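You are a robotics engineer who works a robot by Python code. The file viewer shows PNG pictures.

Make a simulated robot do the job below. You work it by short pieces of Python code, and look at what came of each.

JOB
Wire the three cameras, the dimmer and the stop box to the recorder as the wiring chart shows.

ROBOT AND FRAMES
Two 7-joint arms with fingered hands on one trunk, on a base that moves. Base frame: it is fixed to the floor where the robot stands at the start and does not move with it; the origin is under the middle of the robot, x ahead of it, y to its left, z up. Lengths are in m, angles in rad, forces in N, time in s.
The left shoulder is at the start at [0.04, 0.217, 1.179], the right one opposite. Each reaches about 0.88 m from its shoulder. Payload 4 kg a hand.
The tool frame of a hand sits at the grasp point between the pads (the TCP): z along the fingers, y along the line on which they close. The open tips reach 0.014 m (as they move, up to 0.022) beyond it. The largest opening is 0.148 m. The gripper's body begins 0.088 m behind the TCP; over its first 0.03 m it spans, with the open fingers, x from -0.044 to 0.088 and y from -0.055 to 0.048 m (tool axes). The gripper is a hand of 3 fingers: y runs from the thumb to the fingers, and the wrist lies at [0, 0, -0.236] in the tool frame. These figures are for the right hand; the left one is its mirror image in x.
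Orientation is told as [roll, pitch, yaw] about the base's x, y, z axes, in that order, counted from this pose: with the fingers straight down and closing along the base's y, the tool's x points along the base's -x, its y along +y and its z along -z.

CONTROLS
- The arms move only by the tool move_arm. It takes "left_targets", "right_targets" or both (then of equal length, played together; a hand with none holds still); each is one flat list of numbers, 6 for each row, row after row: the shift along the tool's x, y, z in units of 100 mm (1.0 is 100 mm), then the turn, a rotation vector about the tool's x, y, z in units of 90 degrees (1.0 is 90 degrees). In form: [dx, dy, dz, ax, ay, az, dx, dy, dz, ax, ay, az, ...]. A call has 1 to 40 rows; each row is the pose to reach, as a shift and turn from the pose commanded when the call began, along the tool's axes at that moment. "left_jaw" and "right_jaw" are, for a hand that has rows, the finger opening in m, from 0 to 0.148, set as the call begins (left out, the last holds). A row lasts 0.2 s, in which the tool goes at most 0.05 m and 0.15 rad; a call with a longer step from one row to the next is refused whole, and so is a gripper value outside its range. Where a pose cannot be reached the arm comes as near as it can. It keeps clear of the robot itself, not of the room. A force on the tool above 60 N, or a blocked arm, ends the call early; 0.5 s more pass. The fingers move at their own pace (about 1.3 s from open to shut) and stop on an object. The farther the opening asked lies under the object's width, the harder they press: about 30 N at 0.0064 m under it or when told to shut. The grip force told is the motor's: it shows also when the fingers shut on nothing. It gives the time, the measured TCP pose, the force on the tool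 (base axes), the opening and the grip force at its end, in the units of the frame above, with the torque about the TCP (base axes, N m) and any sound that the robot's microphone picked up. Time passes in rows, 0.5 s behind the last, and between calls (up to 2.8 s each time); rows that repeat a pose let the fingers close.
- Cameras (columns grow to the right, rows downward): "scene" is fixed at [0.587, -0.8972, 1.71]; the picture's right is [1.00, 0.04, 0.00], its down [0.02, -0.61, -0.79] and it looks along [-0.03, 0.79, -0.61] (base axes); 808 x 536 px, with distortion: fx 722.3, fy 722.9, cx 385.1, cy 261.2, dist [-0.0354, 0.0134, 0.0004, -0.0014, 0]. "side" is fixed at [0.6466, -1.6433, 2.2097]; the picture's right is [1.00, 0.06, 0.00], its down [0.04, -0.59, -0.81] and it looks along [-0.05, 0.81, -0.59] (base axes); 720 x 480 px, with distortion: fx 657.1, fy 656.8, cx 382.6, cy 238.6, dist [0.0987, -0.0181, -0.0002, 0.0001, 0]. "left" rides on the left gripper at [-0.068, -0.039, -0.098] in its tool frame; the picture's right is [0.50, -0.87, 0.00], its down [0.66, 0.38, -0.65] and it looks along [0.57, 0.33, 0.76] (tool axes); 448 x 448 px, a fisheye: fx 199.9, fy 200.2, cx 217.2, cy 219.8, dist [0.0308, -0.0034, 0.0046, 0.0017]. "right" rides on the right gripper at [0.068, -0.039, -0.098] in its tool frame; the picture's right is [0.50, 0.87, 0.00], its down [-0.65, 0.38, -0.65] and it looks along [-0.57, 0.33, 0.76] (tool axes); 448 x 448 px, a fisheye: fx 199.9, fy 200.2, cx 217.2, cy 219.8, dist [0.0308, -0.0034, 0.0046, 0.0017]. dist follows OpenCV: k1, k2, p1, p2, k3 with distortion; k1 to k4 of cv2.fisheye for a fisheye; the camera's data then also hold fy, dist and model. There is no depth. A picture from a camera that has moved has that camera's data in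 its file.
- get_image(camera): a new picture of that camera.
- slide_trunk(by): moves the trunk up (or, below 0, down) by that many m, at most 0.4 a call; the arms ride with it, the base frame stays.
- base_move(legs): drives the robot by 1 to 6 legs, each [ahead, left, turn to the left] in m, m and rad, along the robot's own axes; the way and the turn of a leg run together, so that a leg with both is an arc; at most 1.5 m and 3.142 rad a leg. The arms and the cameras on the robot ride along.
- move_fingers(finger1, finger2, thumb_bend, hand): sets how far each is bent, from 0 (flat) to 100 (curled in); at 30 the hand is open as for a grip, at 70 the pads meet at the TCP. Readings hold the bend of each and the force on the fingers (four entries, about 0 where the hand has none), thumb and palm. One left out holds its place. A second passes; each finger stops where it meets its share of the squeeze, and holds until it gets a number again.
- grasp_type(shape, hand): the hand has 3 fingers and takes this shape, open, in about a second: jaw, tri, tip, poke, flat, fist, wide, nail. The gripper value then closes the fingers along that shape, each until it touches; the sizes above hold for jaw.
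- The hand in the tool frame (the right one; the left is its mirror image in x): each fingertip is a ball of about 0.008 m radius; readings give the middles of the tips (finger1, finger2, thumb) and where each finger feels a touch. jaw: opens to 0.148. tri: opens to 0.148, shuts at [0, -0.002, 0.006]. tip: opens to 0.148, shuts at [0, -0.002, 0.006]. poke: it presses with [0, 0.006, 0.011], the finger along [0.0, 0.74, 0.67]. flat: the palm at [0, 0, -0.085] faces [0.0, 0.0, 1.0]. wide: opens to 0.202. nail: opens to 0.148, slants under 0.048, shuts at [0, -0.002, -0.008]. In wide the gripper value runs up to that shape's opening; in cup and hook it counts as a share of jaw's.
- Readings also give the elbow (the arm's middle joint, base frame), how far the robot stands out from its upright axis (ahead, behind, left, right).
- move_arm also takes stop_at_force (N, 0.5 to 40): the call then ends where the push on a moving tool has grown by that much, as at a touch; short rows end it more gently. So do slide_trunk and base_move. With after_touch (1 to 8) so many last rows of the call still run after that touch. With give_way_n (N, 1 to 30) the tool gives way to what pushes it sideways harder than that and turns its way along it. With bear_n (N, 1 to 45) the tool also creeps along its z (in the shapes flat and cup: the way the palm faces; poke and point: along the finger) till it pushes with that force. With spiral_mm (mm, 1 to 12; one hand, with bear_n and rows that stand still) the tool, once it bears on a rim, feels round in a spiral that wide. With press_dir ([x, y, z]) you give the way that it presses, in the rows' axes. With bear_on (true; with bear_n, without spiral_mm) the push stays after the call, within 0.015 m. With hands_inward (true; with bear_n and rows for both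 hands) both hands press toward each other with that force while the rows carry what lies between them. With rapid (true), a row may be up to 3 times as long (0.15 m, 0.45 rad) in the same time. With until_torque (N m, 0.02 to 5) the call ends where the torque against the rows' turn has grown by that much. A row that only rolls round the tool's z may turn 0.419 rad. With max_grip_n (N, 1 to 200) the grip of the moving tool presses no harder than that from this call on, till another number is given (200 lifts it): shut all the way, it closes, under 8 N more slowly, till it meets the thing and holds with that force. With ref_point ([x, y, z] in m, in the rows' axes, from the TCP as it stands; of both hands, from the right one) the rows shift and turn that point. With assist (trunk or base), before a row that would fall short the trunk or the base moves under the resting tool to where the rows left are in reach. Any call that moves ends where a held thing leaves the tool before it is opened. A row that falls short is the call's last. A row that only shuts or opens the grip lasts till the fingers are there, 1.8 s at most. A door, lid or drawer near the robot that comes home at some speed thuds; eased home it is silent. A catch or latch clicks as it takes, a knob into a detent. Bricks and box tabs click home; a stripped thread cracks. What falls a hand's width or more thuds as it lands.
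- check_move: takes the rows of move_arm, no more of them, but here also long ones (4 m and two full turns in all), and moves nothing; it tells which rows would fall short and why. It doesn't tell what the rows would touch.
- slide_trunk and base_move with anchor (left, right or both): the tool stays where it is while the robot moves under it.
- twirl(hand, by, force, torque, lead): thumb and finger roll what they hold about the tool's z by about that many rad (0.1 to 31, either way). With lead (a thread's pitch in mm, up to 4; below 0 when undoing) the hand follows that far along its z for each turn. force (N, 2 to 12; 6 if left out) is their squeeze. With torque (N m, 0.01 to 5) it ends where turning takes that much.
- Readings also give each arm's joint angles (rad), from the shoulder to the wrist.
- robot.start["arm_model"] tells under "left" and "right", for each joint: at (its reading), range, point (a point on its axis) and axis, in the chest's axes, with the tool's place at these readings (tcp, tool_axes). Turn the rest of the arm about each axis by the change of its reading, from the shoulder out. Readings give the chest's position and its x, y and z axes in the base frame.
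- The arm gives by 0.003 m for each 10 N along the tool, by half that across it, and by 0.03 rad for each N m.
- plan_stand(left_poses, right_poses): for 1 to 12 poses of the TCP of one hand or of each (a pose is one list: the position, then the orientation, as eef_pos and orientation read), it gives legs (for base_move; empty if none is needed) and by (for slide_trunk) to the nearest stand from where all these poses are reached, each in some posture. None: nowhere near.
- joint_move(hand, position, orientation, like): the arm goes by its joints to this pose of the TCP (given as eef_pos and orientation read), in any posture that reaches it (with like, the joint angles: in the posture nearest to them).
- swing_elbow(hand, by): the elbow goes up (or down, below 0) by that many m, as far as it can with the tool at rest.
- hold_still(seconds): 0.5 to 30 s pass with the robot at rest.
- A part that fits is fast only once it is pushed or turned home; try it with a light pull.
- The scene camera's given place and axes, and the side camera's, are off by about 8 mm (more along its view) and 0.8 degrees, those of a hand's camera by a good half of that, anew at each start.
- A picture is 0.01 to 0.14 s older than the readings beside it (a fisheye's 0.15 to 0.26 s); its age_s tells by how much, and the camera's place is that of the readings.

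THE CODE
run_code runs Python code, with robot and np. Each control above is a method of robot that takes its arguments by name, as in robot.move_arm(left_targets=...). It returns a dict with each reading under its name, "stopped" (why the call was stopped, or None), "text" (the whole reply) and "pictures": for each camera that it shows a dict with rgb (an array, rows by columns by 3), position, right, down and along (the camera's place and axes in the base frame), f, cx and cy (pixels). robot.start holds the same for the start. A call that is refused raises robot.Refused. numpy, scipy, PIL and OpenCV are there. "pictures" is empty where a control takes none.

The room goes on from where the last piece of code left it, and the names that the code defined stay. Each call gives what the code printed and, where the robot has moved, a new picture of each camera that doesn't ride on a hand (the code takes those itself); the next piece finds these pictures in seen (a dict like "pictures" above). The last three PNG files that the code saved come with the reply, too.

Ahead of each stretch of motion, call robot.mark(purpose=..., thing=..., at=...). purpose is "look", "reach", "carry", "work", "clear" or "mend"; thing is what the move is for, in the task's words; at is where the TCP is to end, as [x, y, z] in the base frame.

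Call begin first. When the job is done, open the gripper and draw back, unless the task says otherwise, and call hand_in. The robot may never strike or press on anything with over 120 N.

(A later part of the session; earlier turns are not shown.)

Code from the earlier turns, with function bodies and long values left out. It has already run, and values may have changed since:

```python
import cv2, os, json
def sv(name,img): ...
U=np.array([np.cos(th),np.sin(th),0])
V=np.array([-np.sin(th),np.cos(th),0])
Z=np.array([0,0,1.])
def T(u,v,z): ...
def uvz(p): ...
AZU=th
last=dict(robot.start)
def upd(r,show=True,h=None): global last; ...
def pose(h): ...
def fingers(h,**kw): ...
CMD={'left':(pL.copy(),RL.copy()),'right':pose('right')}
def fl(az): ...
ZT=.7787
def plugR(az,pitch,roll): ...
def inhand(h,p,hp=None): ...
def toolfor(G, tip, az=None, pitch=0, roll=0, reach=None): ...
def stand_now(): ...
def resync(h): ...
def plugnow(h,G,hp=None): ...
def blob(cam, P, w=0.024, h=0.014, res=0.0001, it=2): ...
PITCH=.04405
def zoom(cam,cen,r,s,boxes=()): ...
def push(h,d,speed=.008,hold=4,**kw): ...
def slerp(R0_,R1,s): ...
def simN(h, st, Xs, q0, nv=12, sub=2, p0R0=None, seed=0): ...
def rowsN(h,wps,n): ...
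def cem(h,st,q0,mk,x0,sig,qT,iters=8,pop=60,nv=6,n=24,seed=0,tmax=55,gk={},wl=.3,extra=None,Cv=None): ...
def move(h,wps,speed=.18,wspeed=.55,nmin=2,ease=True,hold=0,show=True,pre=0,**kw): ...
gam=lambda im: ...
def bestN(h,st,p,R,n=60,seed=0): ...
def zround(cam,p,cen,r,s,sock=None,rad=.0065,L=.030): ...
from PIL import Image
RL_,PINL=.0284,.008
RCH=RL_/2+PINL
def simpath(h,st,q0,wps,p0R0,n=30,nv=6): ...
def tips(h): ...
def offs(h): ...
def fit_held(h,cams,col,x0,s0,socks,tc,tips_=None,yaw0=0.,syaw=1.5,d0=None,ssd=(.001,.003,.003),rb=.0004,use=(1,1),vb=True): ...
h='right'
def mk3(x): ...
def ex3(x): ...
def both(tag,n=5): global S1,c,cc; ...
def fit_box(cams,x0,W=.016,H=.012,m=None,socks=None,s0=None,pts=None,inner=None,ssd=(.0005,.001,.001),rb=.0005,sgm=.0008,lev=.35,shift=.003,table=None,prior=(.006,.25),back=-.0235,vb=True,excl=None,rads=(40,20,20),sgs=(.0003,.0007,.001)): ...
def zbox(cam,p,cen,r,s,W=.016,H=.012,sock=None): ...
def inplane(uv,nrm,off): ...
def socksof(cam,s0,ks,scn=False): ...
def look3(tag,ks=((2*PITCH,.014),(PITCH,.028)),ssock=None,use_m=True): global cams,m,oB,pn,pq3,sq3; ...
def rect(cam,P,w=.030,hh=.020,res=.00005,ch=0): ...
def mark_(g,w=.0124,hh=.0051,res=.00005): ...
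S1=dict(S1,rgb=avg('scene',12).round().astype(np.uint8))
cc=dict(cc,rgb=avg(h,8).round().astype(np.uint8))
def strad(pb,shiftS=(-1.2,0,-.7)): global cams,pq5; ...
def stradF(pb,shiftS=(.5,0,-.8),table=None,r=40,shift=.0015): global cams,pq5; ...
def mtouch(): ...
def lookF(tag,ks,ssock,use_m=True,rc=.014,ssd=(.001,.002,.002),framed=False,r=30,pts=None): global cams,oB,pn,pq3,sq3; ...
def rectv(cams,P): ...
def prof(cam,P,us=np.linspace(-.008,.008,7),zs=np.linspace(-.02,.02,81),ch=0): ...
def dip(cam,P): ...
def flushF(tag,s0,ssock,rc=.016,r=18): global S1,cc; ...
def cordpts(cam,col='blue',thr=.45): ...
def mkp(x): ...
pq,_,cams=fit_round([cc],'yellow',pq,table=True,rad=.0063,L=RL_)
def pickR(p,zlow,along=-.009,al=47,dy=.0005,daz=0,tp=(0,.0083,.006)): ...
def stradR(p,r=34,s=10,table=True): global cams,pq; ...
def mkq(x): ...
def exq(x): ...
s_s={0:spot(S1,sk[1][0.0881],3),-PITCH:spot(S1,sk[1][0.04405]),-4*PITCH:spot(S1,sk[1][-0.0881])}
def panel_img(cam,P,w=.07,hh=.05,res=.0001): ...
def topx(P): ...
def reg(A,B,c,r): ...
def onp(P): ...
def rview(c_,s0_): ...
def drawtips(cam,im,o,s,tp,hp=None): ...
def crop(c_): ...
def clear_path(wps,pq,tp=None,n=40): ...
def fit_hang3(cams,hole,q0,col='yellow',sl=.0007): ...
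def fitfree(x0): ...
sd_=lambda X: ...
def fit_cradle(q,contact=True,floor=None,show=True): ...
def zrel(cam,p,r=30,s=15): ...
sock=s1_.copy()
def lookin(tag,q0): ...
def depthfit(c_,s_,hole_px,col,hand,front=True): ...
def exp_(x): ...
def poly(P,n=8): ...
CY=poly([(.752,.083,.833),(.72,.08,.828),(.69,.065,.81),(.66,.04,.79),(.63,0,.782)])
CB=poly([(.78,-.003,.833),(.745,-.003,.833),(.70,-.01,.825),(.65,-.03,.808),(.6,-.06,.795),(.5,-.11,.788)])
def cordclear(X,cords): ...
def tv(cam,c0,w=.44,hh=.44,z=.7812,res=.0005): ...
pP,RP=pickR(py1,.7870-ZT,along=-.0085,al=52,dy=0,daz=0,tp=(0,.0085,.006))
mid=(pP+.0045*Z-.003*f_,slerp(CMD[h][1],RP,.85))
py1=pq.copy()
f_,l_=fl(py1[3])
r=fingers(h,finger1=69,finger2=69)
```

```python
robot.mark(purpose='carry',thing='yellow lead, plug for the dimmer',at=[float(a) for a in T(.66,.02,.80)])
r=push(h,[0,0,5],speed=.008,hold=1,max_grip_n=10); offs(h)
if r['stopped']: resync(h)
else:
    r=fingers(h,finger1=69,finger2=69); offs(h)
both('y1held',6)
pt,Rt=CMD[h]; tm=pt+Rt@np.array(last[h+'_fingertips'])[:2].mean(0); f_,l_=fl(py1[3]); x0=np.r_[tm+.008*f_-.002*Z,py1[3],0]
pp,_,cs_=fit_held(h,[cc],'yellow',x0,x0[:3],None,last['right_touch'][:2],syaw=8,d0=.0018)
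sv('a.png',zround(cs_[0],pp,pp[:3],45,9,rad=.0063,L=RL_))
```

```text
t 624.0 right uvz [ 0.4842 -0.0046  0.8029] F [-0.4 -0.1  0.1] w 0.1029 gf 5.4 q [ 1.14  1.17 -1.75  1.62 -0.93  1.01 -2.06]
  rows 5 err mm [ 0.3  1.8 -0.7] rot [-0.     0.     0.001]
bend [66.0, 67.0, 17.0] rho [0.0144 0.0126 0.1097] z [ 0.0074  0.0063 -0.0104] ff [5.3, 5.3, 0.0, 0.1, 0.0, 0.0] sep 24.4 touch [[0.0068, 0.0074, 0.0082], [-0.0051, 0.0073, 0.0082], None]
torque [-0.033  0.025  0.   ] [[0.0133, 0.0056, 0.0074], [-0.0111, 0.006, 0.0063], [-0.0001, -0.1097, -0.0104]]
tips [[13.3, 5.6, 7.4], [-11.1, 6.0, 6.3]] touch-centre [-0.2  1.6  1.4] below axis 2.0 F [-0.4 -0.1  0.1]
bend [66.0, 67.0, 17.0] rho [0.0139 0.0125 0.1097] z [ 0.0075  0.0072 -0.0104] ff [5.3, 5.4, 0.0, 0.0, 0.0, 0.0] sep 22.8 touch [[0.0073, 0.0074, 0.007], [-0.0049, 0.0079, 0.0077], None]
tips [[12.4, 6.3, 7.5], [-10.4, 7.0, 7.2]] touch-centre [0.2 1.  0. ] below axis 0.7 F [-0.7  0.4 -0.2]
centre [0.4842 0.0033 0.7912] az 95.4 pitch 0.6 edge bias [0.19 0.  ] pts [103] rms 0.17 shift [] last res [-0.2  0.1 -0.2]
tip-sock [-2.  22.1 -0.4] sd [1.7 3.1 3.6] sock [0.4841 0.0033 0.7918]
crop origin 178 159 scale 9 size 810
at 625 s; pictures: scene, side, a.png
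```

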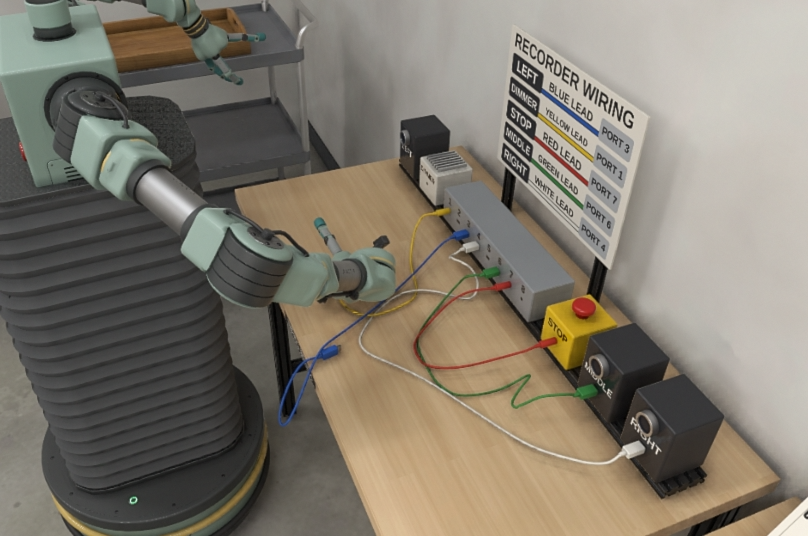

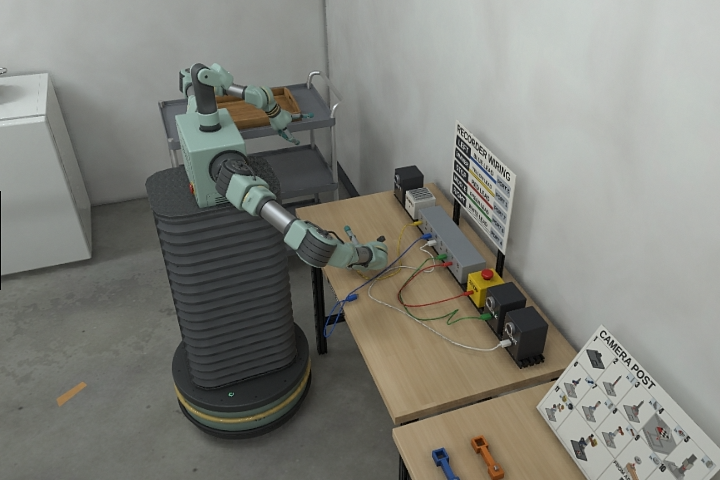

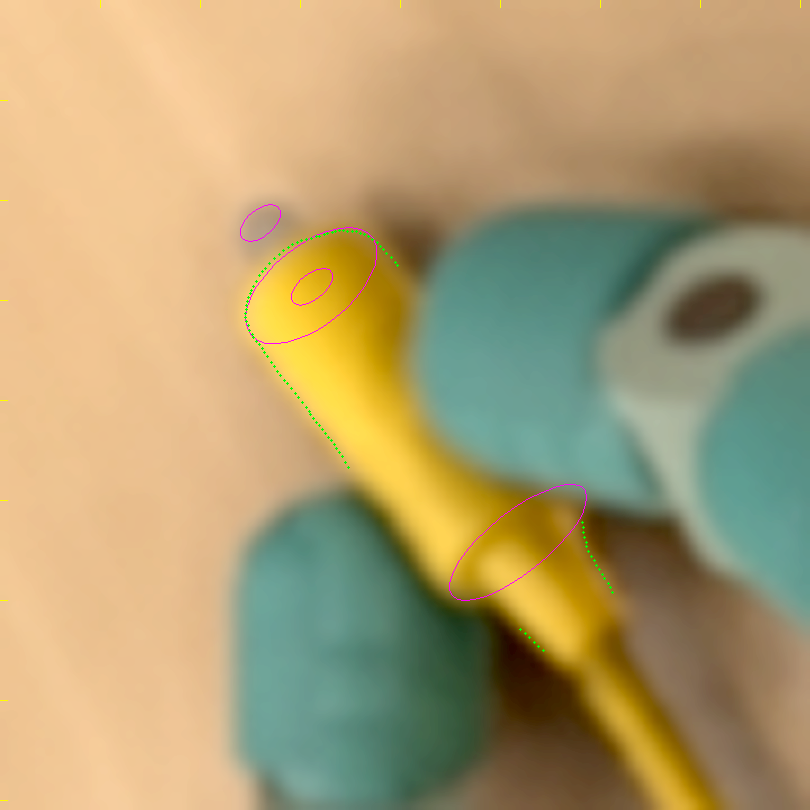

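```python
G=inhand(h,pp); azS=AZU+np.radians(-8); fS,lS=fl(azS); cross=T(.6605,.018,.7797)
cen=cross+.011*fS+(.0103+.012)*Z
pE,RE=toolfor(G,cen+fS*RCH,az=azS,pitch=np.radians(-4),roll=0,reach=RCH); print(uvz(pE),uvz(RE[:,2]))
st=stand_now(); print(bestN(h,st,pE,RE))
p0,R0c=CMD[h]; w1=(p0+T(0.002,.002,.018),R0c); q0=np.array(last[h+'_joint angles'])
def exq(x):
    P=np.array([uvz(p) for p,R in mkq(x)[1:3]]); return 600*np.sum(np.clip(P[:,2]-.85,0,None)**2+np.clip(.822-P[:,2],0,None)**2+np.clip(P[:,1]-.06,0,None)**2+np.clip(-.0-P[:,1],0,None)**2+np.clip(P[:,0]-.65,0,None)**2)
xb,mu_,Cv_=cem(h,st,q0,mkq,np.array([.02,0,.003,.25,-.15,-.03,-.01,.0,.005,.1,-.12,-.1]),[.018]*3+[.15]*3+[.018]*3+[.15]*3,qT=np.array([.9,.8,-1.2,1.8,.6,-1.1,-1.9]),iters=10,gk=dict(umax=.765,ztop=.89,zmin=.80,headskip=3,tailskip=3),wl=.6,extra=exq,tmax=45)
print(xb.round(3))
for n_ in (24,28,32): simpath(h,st,q0,mkq(xb),CMD[h],n=n_)
for p_,R_ in mkq(xb): 
    pn=plugnow(h,G,(p_,R_)); print(uvz(p_),'plug',uvz(pn[:3]),np.degrees(pn[3:]-[AZU,0,0]).round(0))
X,L_=rowsN(h,mkq(xb),28); print(cordclear(X,[CY,CB]).T)
```

```text
[0.6631 0.0189 0.8167] [ 0.7256 -0.1198 -0.6776]
{1: (0.09, [0.58, 0.62, -0.83, 1.89, 2.77, 1.67, 0.56]), -1: (0.62, [0.44, 0.47, -0.55, 1.89, 0.57, -1.7, -1.81])}
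9 best 2.62 flip 1.00 step 0.10 L 3.5 popflip 1.00
[ 0.01   0.006  0.001  0.206 -0.088 -0.023 -0.017  0.015  0.003  0.108 -0.127 -0.09 ]
  end [ 0.86  0.75 -1.26  1.92  0.71 -1.63 -1.26] sign [-1 -1 -1 -1 -1 -1] step 0.18 min|q6| [0.01 0.02 0.01 0.01 0.01 0.01] margin [0.36 0.36 0.36 0.36 0.36 0.36] err 0.0000 T 3.5
  end [ 0.86  0.75 -1.27  1.92  0.71 -1.63 -1.26] sign [-1 -1 -1 -1 -1 -1] step 0.18 min|q6| [0.01 0.02 0.01 0.01 0.01 0.01] margin [0.36 0.36 0.36 0.36 0.36 0.36] err 0.0001 T 3.5
  end [ 0.86  0.75 -1.27  1.92  0.71 -1.63 -1.25] sign [-1 -1 -1 -1 -1 -1] step 0.22 min|q6| [0.03 0.06 0.03 0.04 0.04 0.03] margin [0.36 0.36 0.36 0.36 0.36 0.36] err 0.0002 T 3.5
[ 0.4859 -0.0045  0.8216] plug [0.4862 0.0053 0.8092] [95.  1.  0.]
[0.5583 0.0098 0.8259] plug [0.566  0.0189 0.8156] [58. 11. -2.]
[0.593  0.0274 0.8258] plug [0.6038 0.0296 0.8145] [18.  7.  0.]
[0.6631 0.0189 0.8167] plug [0.6714 0.0165 0.8035] [-8. -4.  0.]
[[103. 103. 101.  99.  96.  90.  83.  76.  69.  63.  59.  55.  52.  50.  48.  47.  45.  43.  41.  38.  33.  28.  23.  19.  17.  13.   8.   6.]
 [ 36.  40.  40.  39.  37.  35.  31.  28.  25.  23.  22.  23.  24.  26.  29.  32.  36.  39.  41.  43.  43.  40.  35.  31.  26.  22.  18.  14.]
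 [ 19.  24.  25.  26.  26.  26.  25.  25.  24.  24.  24.  24.  24.  25.  25.  25.  25.  26.  26.  26.  26.  25.  24.  23.  22.  21.  20.  19.]]
at 625 s; pictures: none, as the robot has not moved
```

```python
best=None
for n_ in range(25,32):
    X,L_=rowsN(h,mkq(xb),n_); H,E=simN(h,st,X[None],q0,nv=8); s_=np.abs(np.diff(H,axis=2)).max(); ok=(H[0,:,-1,5]<0).all()
    if ok and (best is None or s_<best[0]): best=(s_,n_,X)
print(best[:2]); X=np.r_[best[2],best[2][-1:]]
ck=robot.check_move(right_targets=[float(a) for a in X.ravel()])['text']; print(ck[:60]); assert 'every row is in reach' in ck
robot.mark(purpose='mend',thing='yellow plug for the dimmer: prop its tail on the cord to take it by the strain relief',at=[float(a) for a in pE-.012*Z])
r=upd(robot.move_arm(right_targets=[float(a) for a in X.ravel()]),h=h); CMD[h]=(pE,RE) if not r['stopped'] else pose(h)
tips(h); offs(h)
both('y1over',6); sv('a.png',cv2.resize(cc['rgb'],None,fx=2,fy=2,interpolation=cv2.INTER_CUBIC)); sv('b.png',gam(zoom(S1,cross,40,11)))
```

```text
(np.float64(0.12462794132569699), 25)
every row is in reach
right fingertips at the last pose, as 
t 630.5 right uvz [0.6638 0.0209 0.8162] F [-0.4  0.9 -0.3] w 0.1037 gf 5.1 q [ 0.85  0.75 -1.25  1.93  0.7  -1.63 -1.26]
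bend [66.0, 67.0, 17.0] rho [0.0139 0.0125 0.1097] z [ 0.0075  0.0072 -0.0104] ff [5.2, 5.0, 0.0, 0.0, 0.0, 0.0] sep 22.8 touch [[0.0071, 0.0084, 0.0077], [-0.0056, 0.009, 0.0093], None]
tips [[12.4, 6.3, 7.5], [-10.4, 7.0, 7.2]] touch-centre [-0.2  2.   1.2] below axis 2.3 F [-0.4  0.9 -0.3]
crop origin 369 219 scale 11 size 880
at 631 s; pictures: scene, side, a.png, b.png
```

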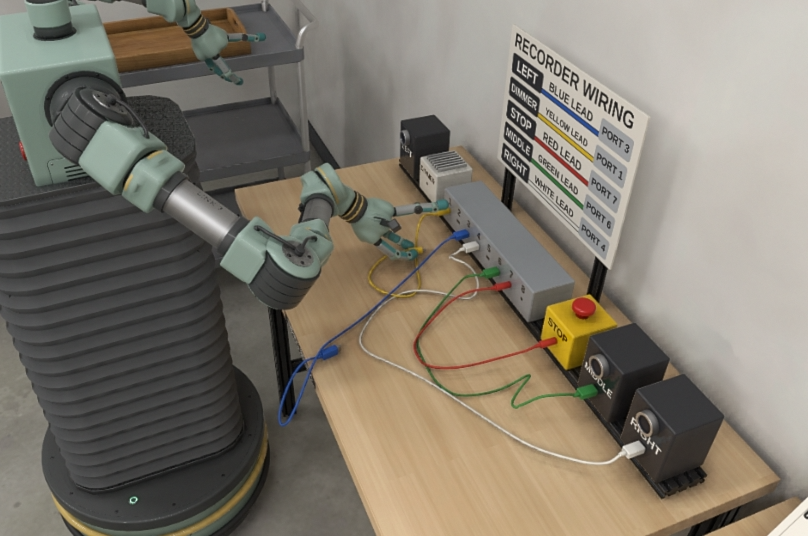

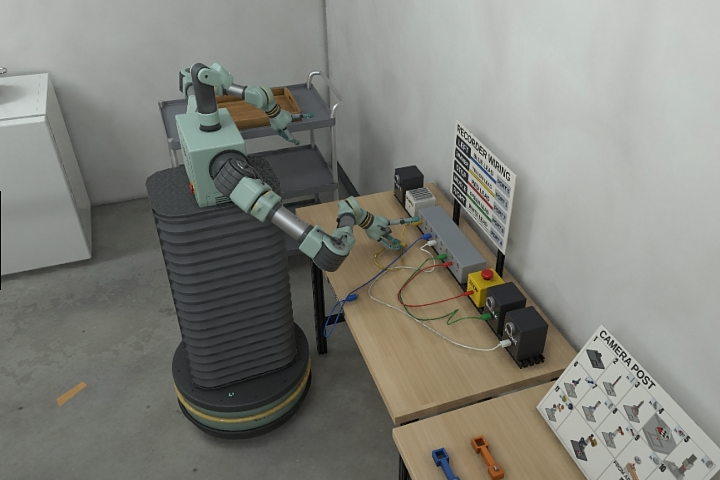

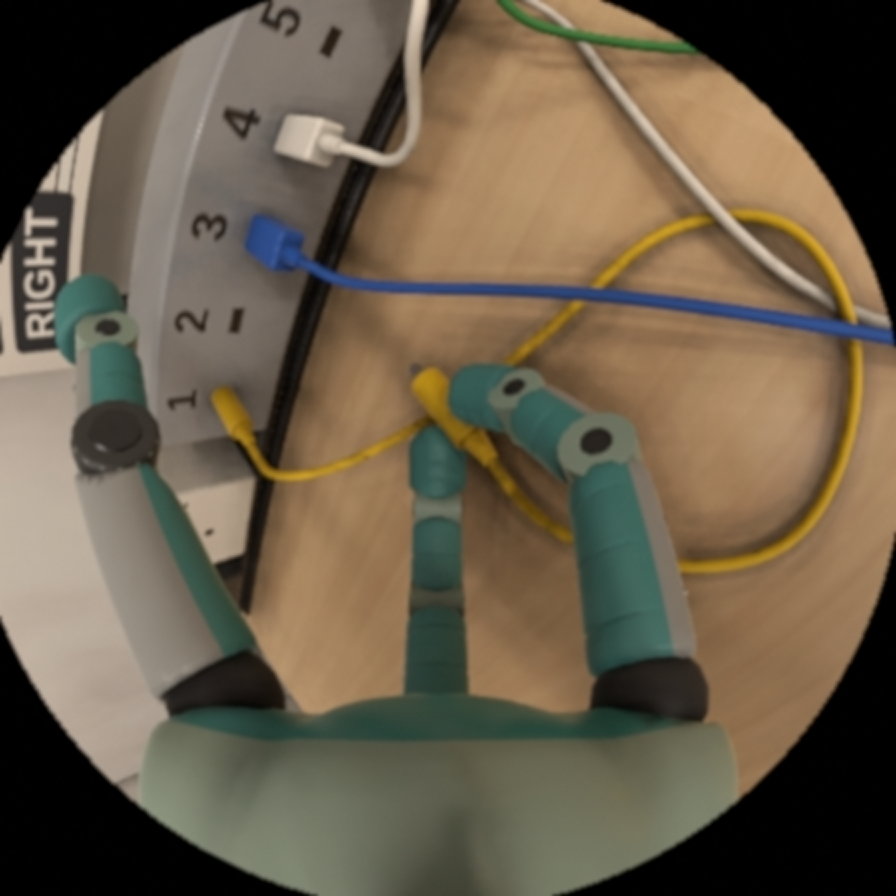

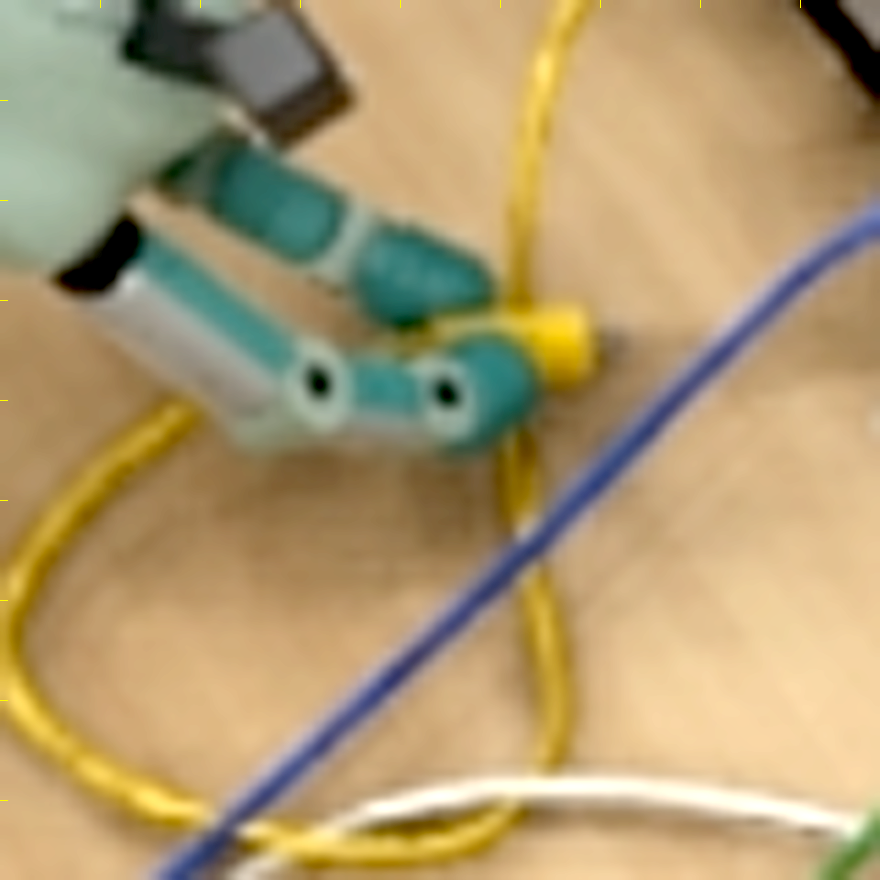

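```python
s_h={0:blob(cc,sock-PITCH*V,it=4)[0],-3*PITCH:blob(cc,sock-4*PITCH*V,it=4)[0]}; s2={0:s_s[-PITCH],-3*PITCH:s_s[-4*PITCH]}
pn=plugnow(h,G)
pp,s2_,cs=fit_held(h,[cc,S1],'yellow',pn,sock-PITCH*V,[s_h,s2],last['right_touch'][:2],syaw=8,d0=.0018)
A_=np.hstack([tv(cs[0],(.665,.02),.12,.12,res=.00015),tv(cs[1],(.665,.02),.12,.12,res=.00015)])
for P,col in ((pp[:3],(0,0,255)),(pp[:3]-plugR(*pp[3:])[:,0]*RL_/2,(0,0,255))):
    u,v,_=uvz(P)
    for dx in (0,800): cv2.drawMarker(A_,(int((.02-v)/.00015+400)+dx,int((.665-u)/.00015+400)),col,0,14,2)
sv('a.png',A_); sv('b.png',np.hstack([zround(cs[0],pp,pp[:3],45,10,rad=.0063,L=RL_),zround(cs[1],pp,pp[:3],18,25,rad=.0063,L=RL_)]))
print(uvz(cs[0]['position']),uvz(cs[1]['position']))
```

```text
centre [0.6729 0.0168 0.8016] az -6.3 pitch -5.3 edge bias [0.08 0.04] pts [92, 25] rms 0.22 shift [-1.3 -0.4 -1.2] last res [-0.3  0.3 -0.4]
tip-sock [-85.  -23.3 -34.6] sd [0.7 1.  1.5] sock [0.7798 0.0376 0.8342]
crop origin 178 158 scale 10 size 900 
crop origin 397 232 scale 25 size 900 
[ 0.6088 -0.0427  0.9132] [ 0.172  -1.0586  1.7057]
at 631 s; pictures: a.png, b.png
```

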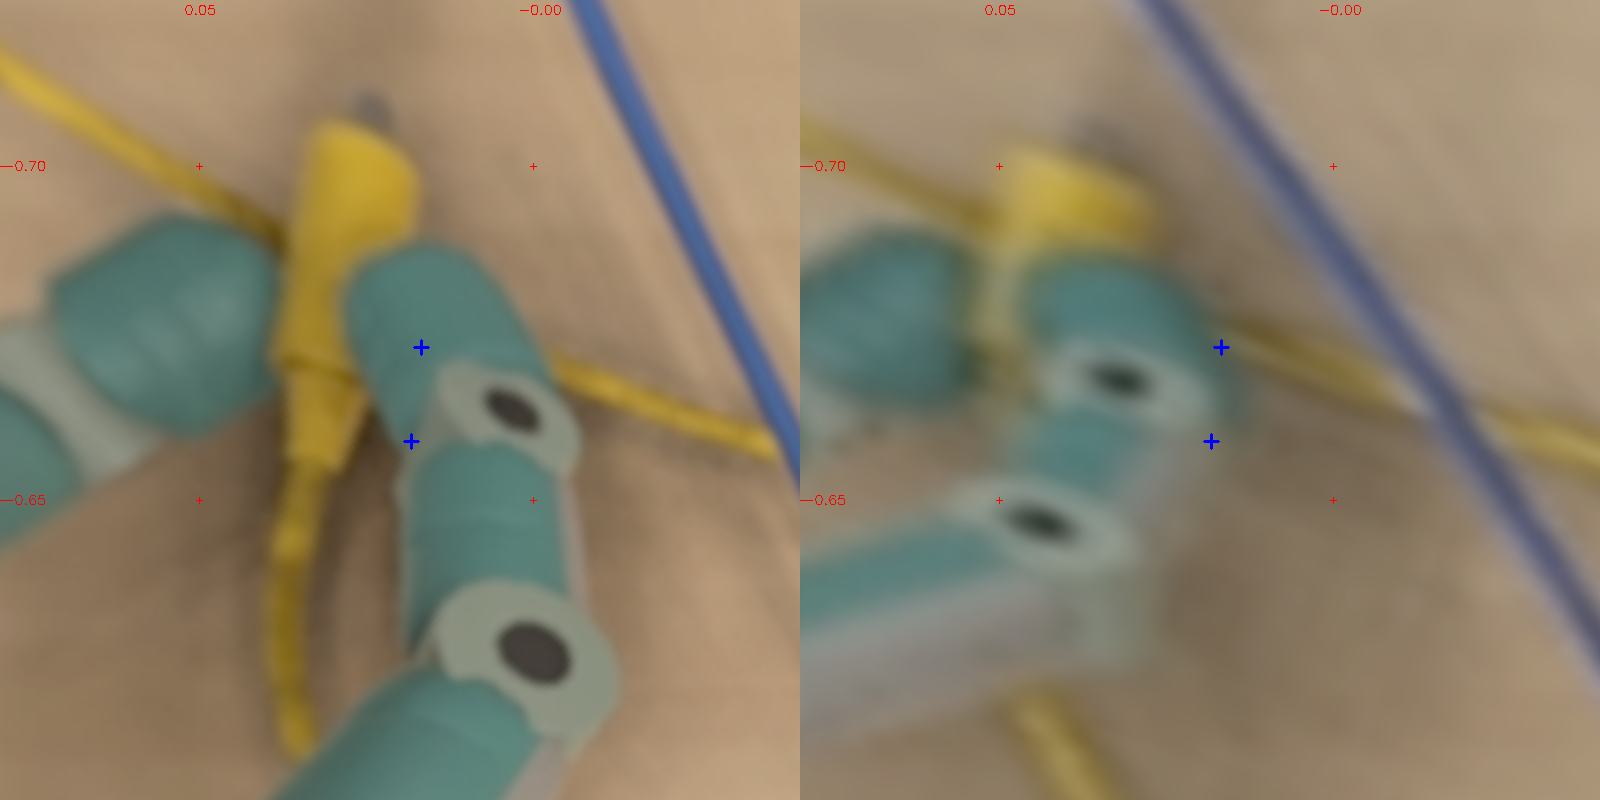

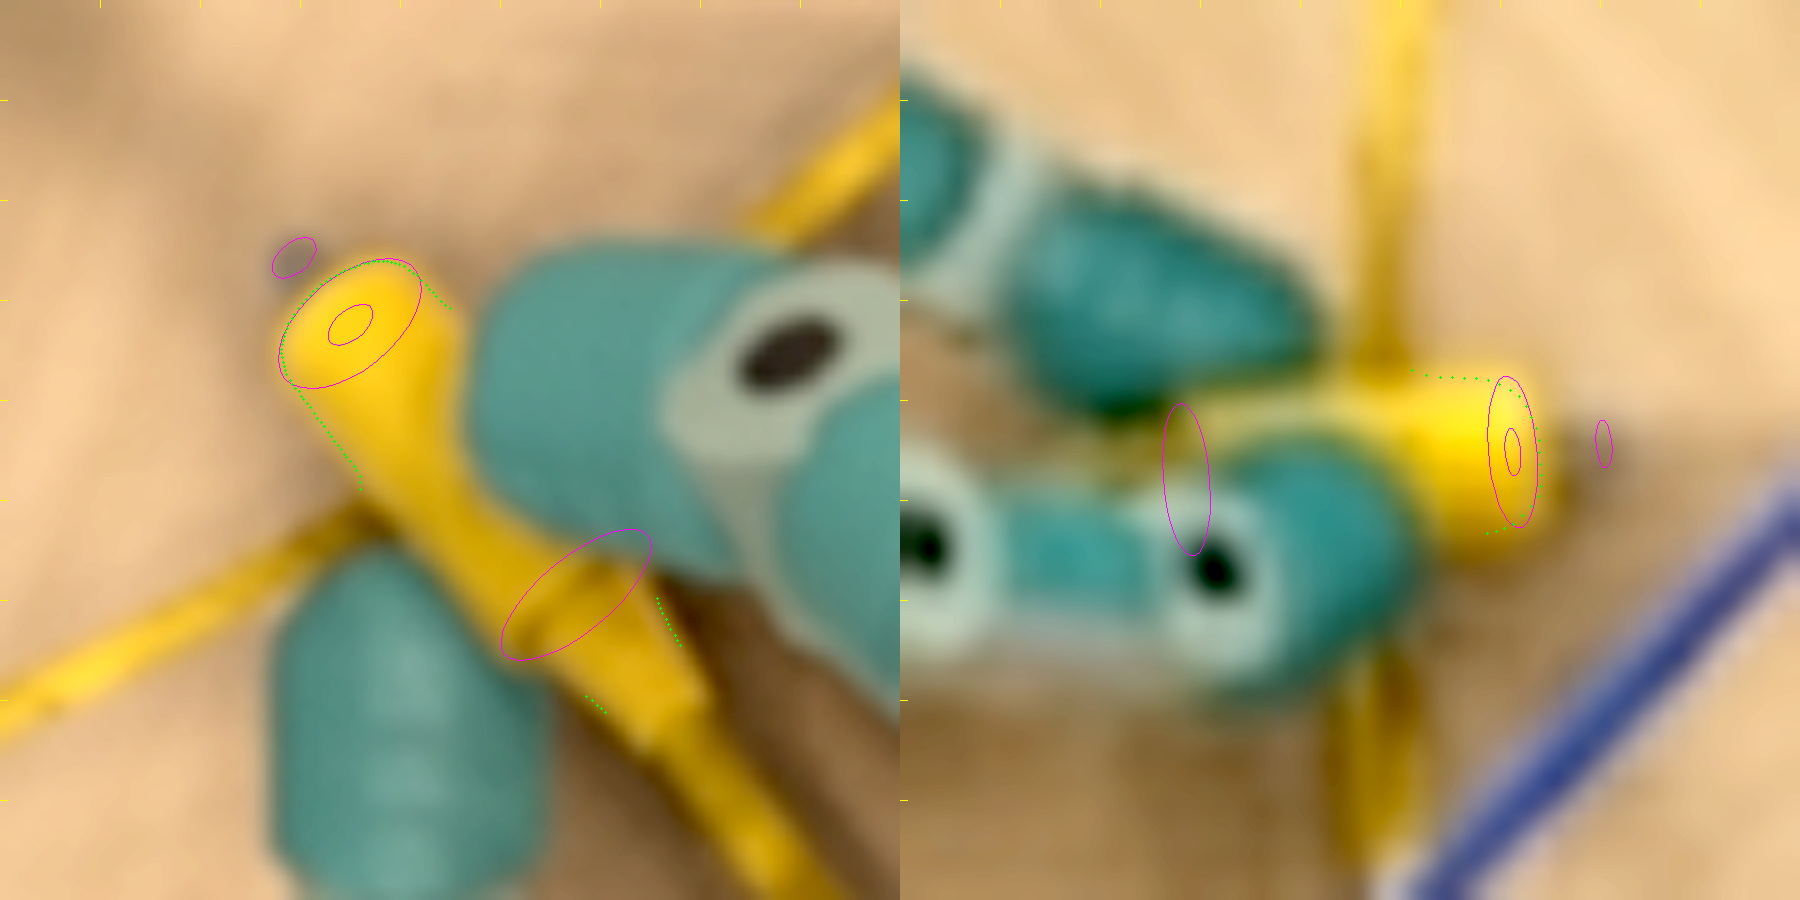

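```python
G=inhand(h,pp); cenT=T(.6856,.0137,.7897)
pN=CMD[h][0]+cenT-pp[:3]; RN=CMD[h][1]
r=move(h,[(pN+.006*Z-.0015*U,RN),(pN,RN)],speed=.02,hold=2); tips(h); offs(h)
both('y1set',6)
s_h={0:blob(cc,sock-PITCH*V,it=4)[0],-3*PITCH:blob(cc,sock-4*PITCH*V,it=4)[0]}
pp,s2_,cs=fit_held(h,[cc,S1],'yellow',plugnow(h,G),sock-PITCH*V,[s_h,s2],last['right_touch'][:2],syaw=8,d0=.0018)
def showtop(pp,z=.7815):
    A_=np.hstack([tv(cs[0],(.675,.015),.12,.12,z=z,res=.00015),tv(dict(cs[1],rgb=S1['rgb']),(.675,.015),.12,.12,z=z,res=.00015)])
    for P in (pp[:3],pp[:3]-plugR(*pp[3:])[:,0]*RL_/2):
        u,v,_=uvz(P)
        for dx in (0,800): cv2.drawMarker(A_,(int((.015-v)/.00015+400)+dx,int((.675-u)/.00015+400)),(0,0,255),0,14,2)
    sv('a.png',A_)
showtop(pp)
```

```text
t 632.1 right uvz [0.6773 0.0173 0.8049] F [ 0.1 -0.3 -0.2] w 0.1037 gf 4.6 q [ 0.85  0.74 -1.26  1.86  0.66 -1.55 -1.3 ]
  rows 7 err mm [1.5 1.5 0.1] rot [-0.002 -0.002  0.002]
bend [66.0, 67.0, 17.0] rho [0.0139 0.0125 0.1097] z [ 0.0075  0.0072 -0.0104] ff [5.4, 5.0, 0.0, 0.1, 0.1, 0.1] sep 22.8 touch [[0.0075, 0.0083, 0.0085], [-0.0047, 0.0099, 0.0093], None]
tips [[12.4, 6.3, 7.5], [-10.4, 7.0, 7.2]] touch-centre [0.4 2.5 1.6] below axis 2.8 F [ 0.1 -0.3 -0.2]
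centre [0.6857 0.0137 0.7897] az -5.5 pitch -5.2 edge bias [ 0.12 -0.09] pts [95, 23] rms 0.25 shift [-0.5 -0.4 -0.9] last res [ 0.2 -0.3 -0.5]
tip-sock [-71.4 -26.5 -46.1] sd [0.8 1.  1.6] sock [0.7791 0.0381 0.8338]
at 632 s; pictures: scene, side, a.png
```

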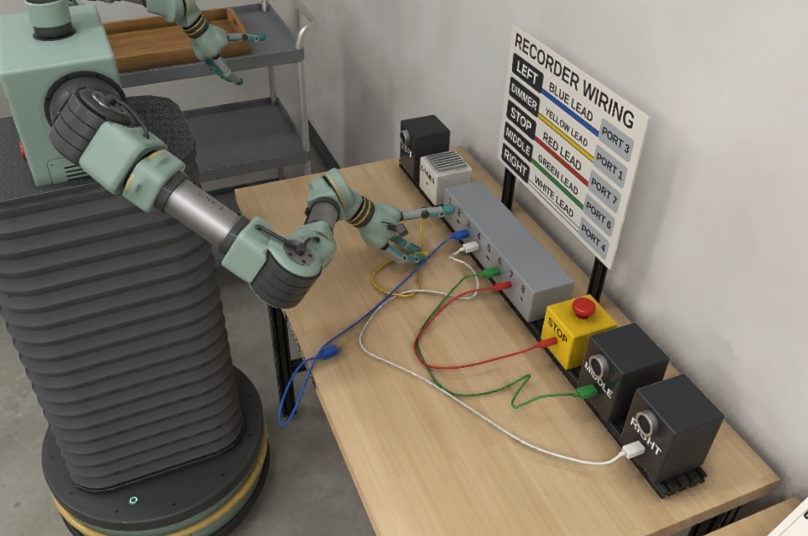

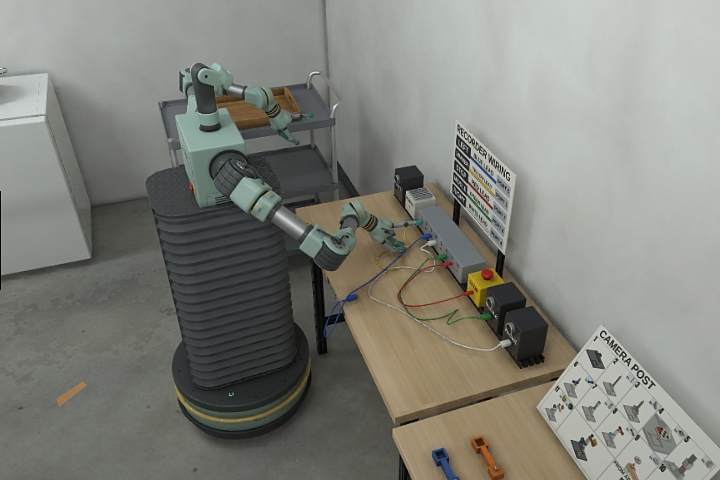

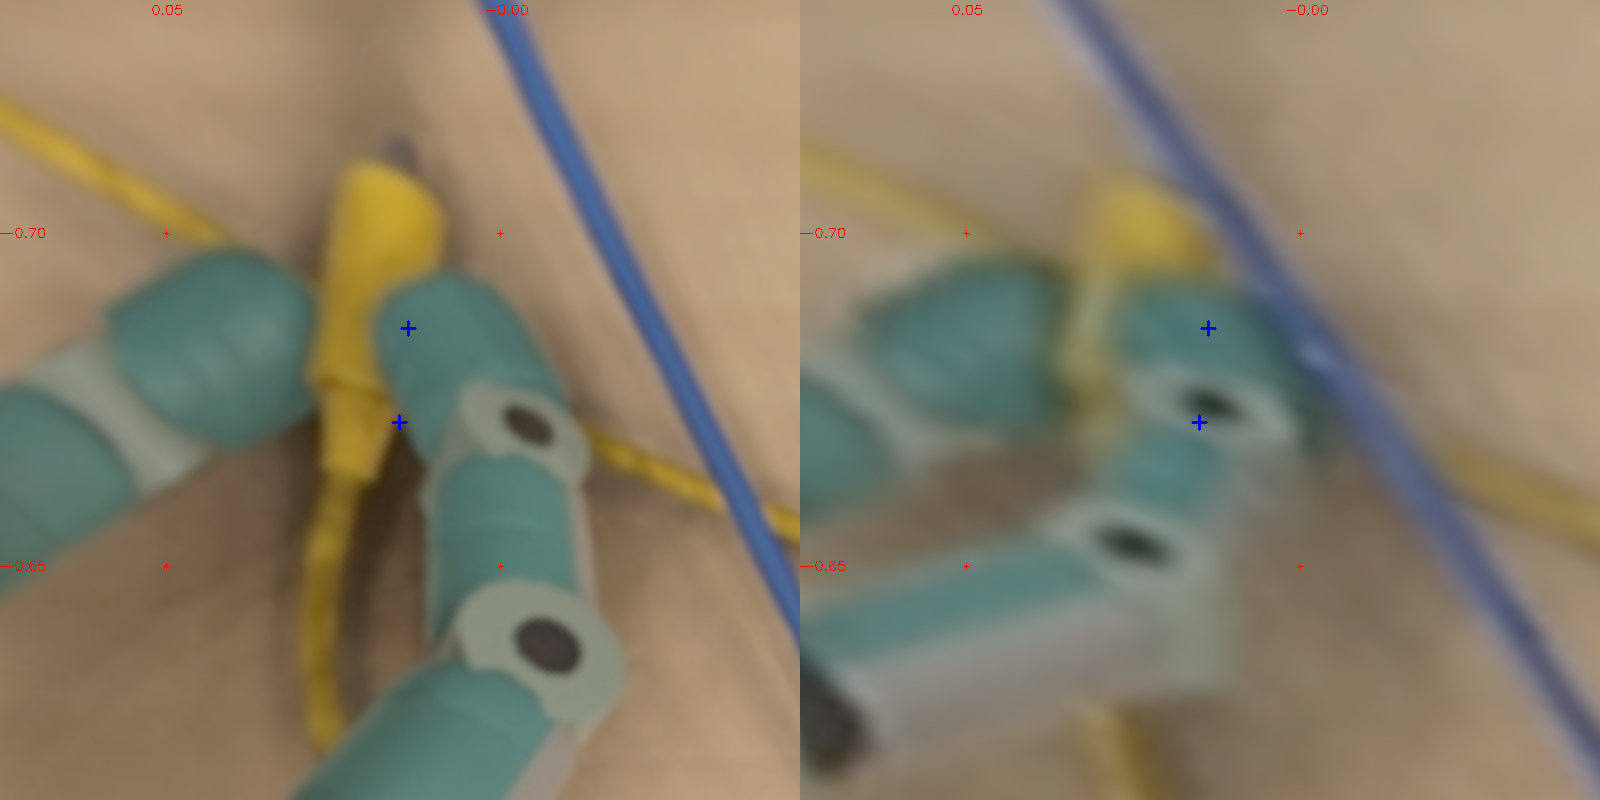

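```python
G=inhand(h,pp)
r=push(h,[8.5,-1,0.3],speed=.015,hold=2); offs(h)
both('y1set2',6)
s_h={0:blob(cc,sock-PITCH*V,it=4)[0],-3*PITCH:blob(cc,sock-4*PITCH*V,it=4)[0]}
pp,s2_,cs=fit_held(h,[cc,S1],'yellow',plugnow(h,G),sock-PITCH*V,[s_h,s2],last['right_touch'][:2] if last.get('right_touch') and None not in last['right_touch'][:2] else None,syaw=8,d0=.0018)
showtop(pp)
```

```text
t 633.2 right uvz [0.6846 0.0171 0.8043] F [-0.1  0.  -0.1] w 0.1037 gf 5.3 q [ 0.86  0.73 -1.26  1.83  0.66 -1.52 -1.32]
  rows 5 err mm [ 0.3  2.3 -0.8] rot [-0.003 -0.     0.002]
bend [66.0, 67.0, 17.0] rho [0.0139 0.0125 0.1097] z [ 0.0075  0.0072 -0.0104] ff [5.3, 5.1, 0.0, 0.0, 0.0, 0.0] sep 22.8 touch [[0.0071, 0.0077, 0.0075], [-0.0047, 0.0093, 0.0085], None]
torque [ 0.009 -0.004  0.   ] [[0.0124, 0.0063, 0.0075], [-0.0104, 0.007, 0.0072], [-0.0001, -0.1097, -0.0104]]
tips [[12.4, 6.3, 7.5], [-10.4, 7.0, 7.2]] touch-centre [0.2 1.9 0.7] below axis 1.8 F [-0.1  0.  -0.1]
centre [0.6937 0.0125 0.7905] az -6.3 pitch -5.2 edge bias [ 0.15 -0.04] pts [102, 13] rms 0.21 shift [-1.2 -0.8 -1.5] last res [-0.3  0.3 -0.4]
tip-sock [-64.2 -28.  -45.9] sd [0.8 1.1 1.8] sock [0.7798 0.0381 0.8344]
at 633 s; pictures: scene, side, a.png
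```

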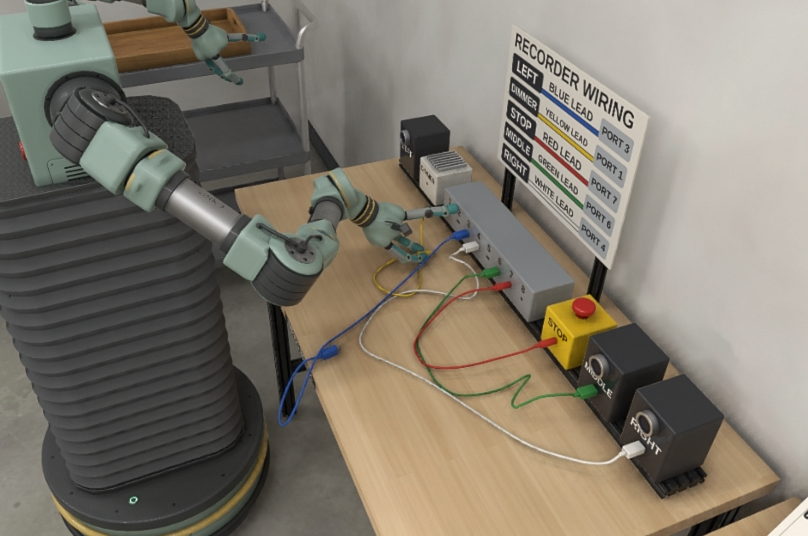

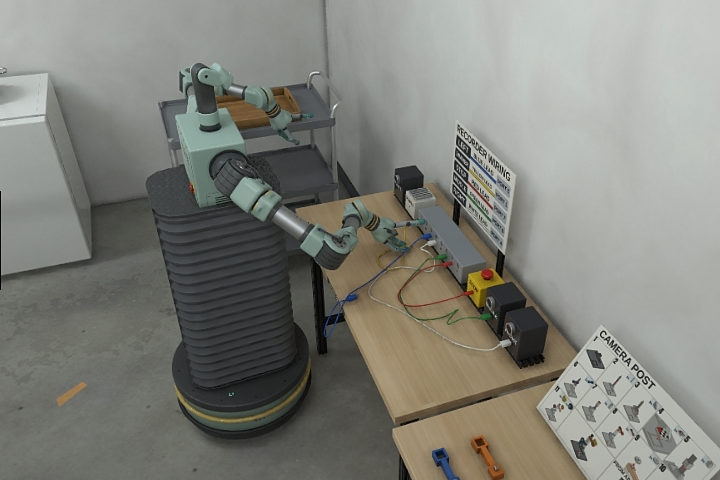

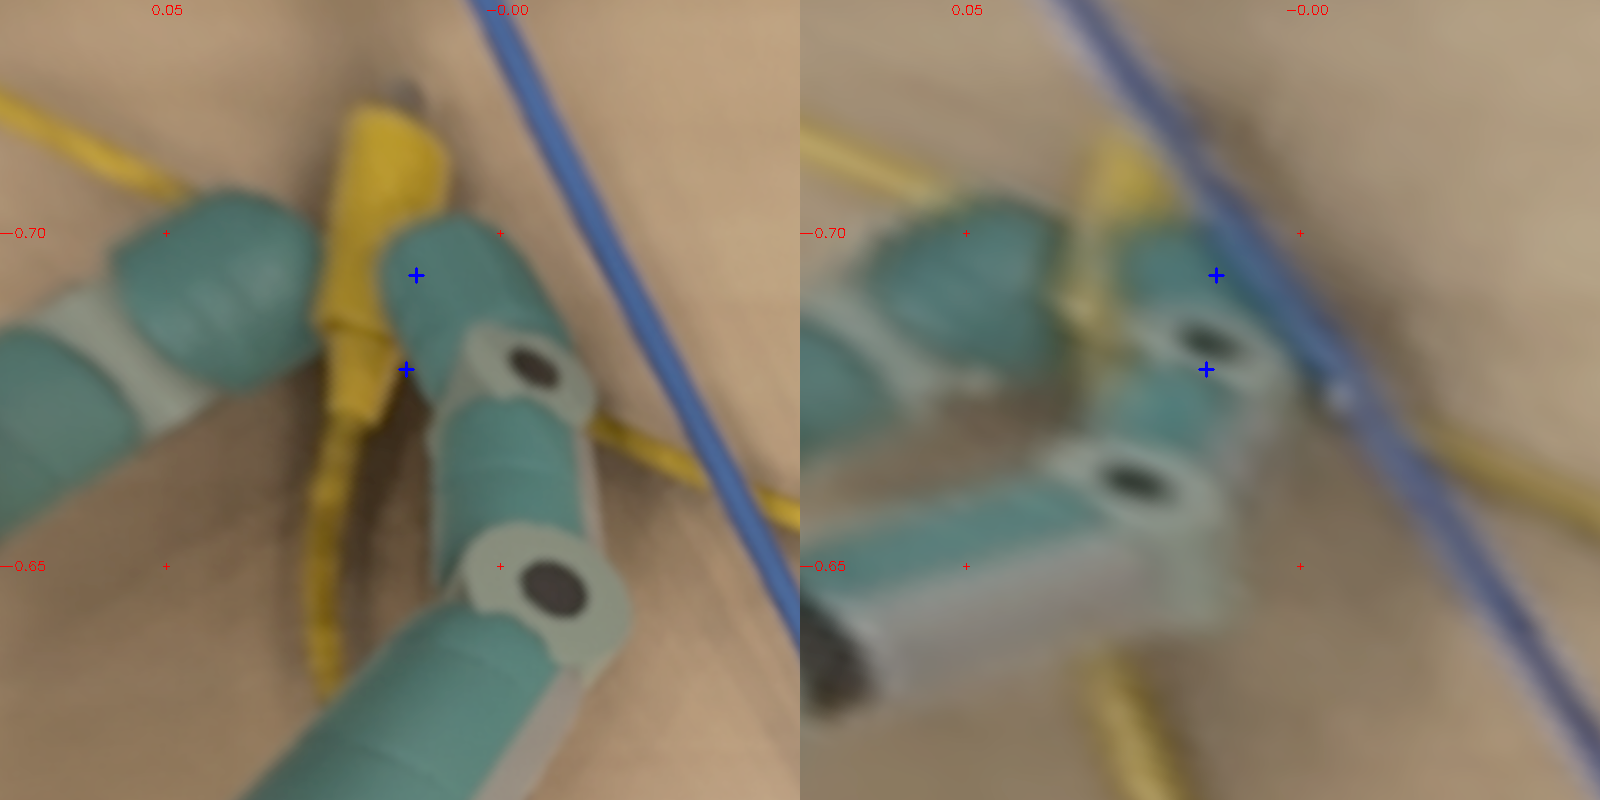

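```python
r=fingers(h,finger1=64,finger2=64)
both('y1rest',6)
s_h={0:blob(cc,sock-PITCH*V,it=4)[0],-3*PITCH:blob(cc,sock-4*PITCH*V,it=4)[0]}
pp=fit_cradle(pp,False,None); sv('b.png',np.array(Image.open('a.png'))); cs=[cc,dict(S1,position=cs[1]['position'])]; showtop(pp); print(last[h+'_fingertips'])
```

```text
bend [64.0, 65.0, 17.0] rho [0.0191 0.0184 0.1097] z [ 0.0051  0.0067 -0.0104] ff [0.0, 0.0, 0.0, 0.1, 0.0, 0.0] sep 32.7 touch None
[0.69   0.0137 0.7931] [ 0.1 -0.8] rms 0.19 tips [[-10.8, -15.1, 1.8], [-4.5, 17.0, 0.6]] low pt 0.7866
crop origin 184 167 scale 9 size 900 
crop origin 400 236 scale 25 size 900 
[[0.0168, 0.009, 0.0051], [-0.0159, 0.0093, 0.0067], [-0.0001, -0.1097, -0.0104]]
at 634 s; pictures: scene, side, b.png, a.png
```

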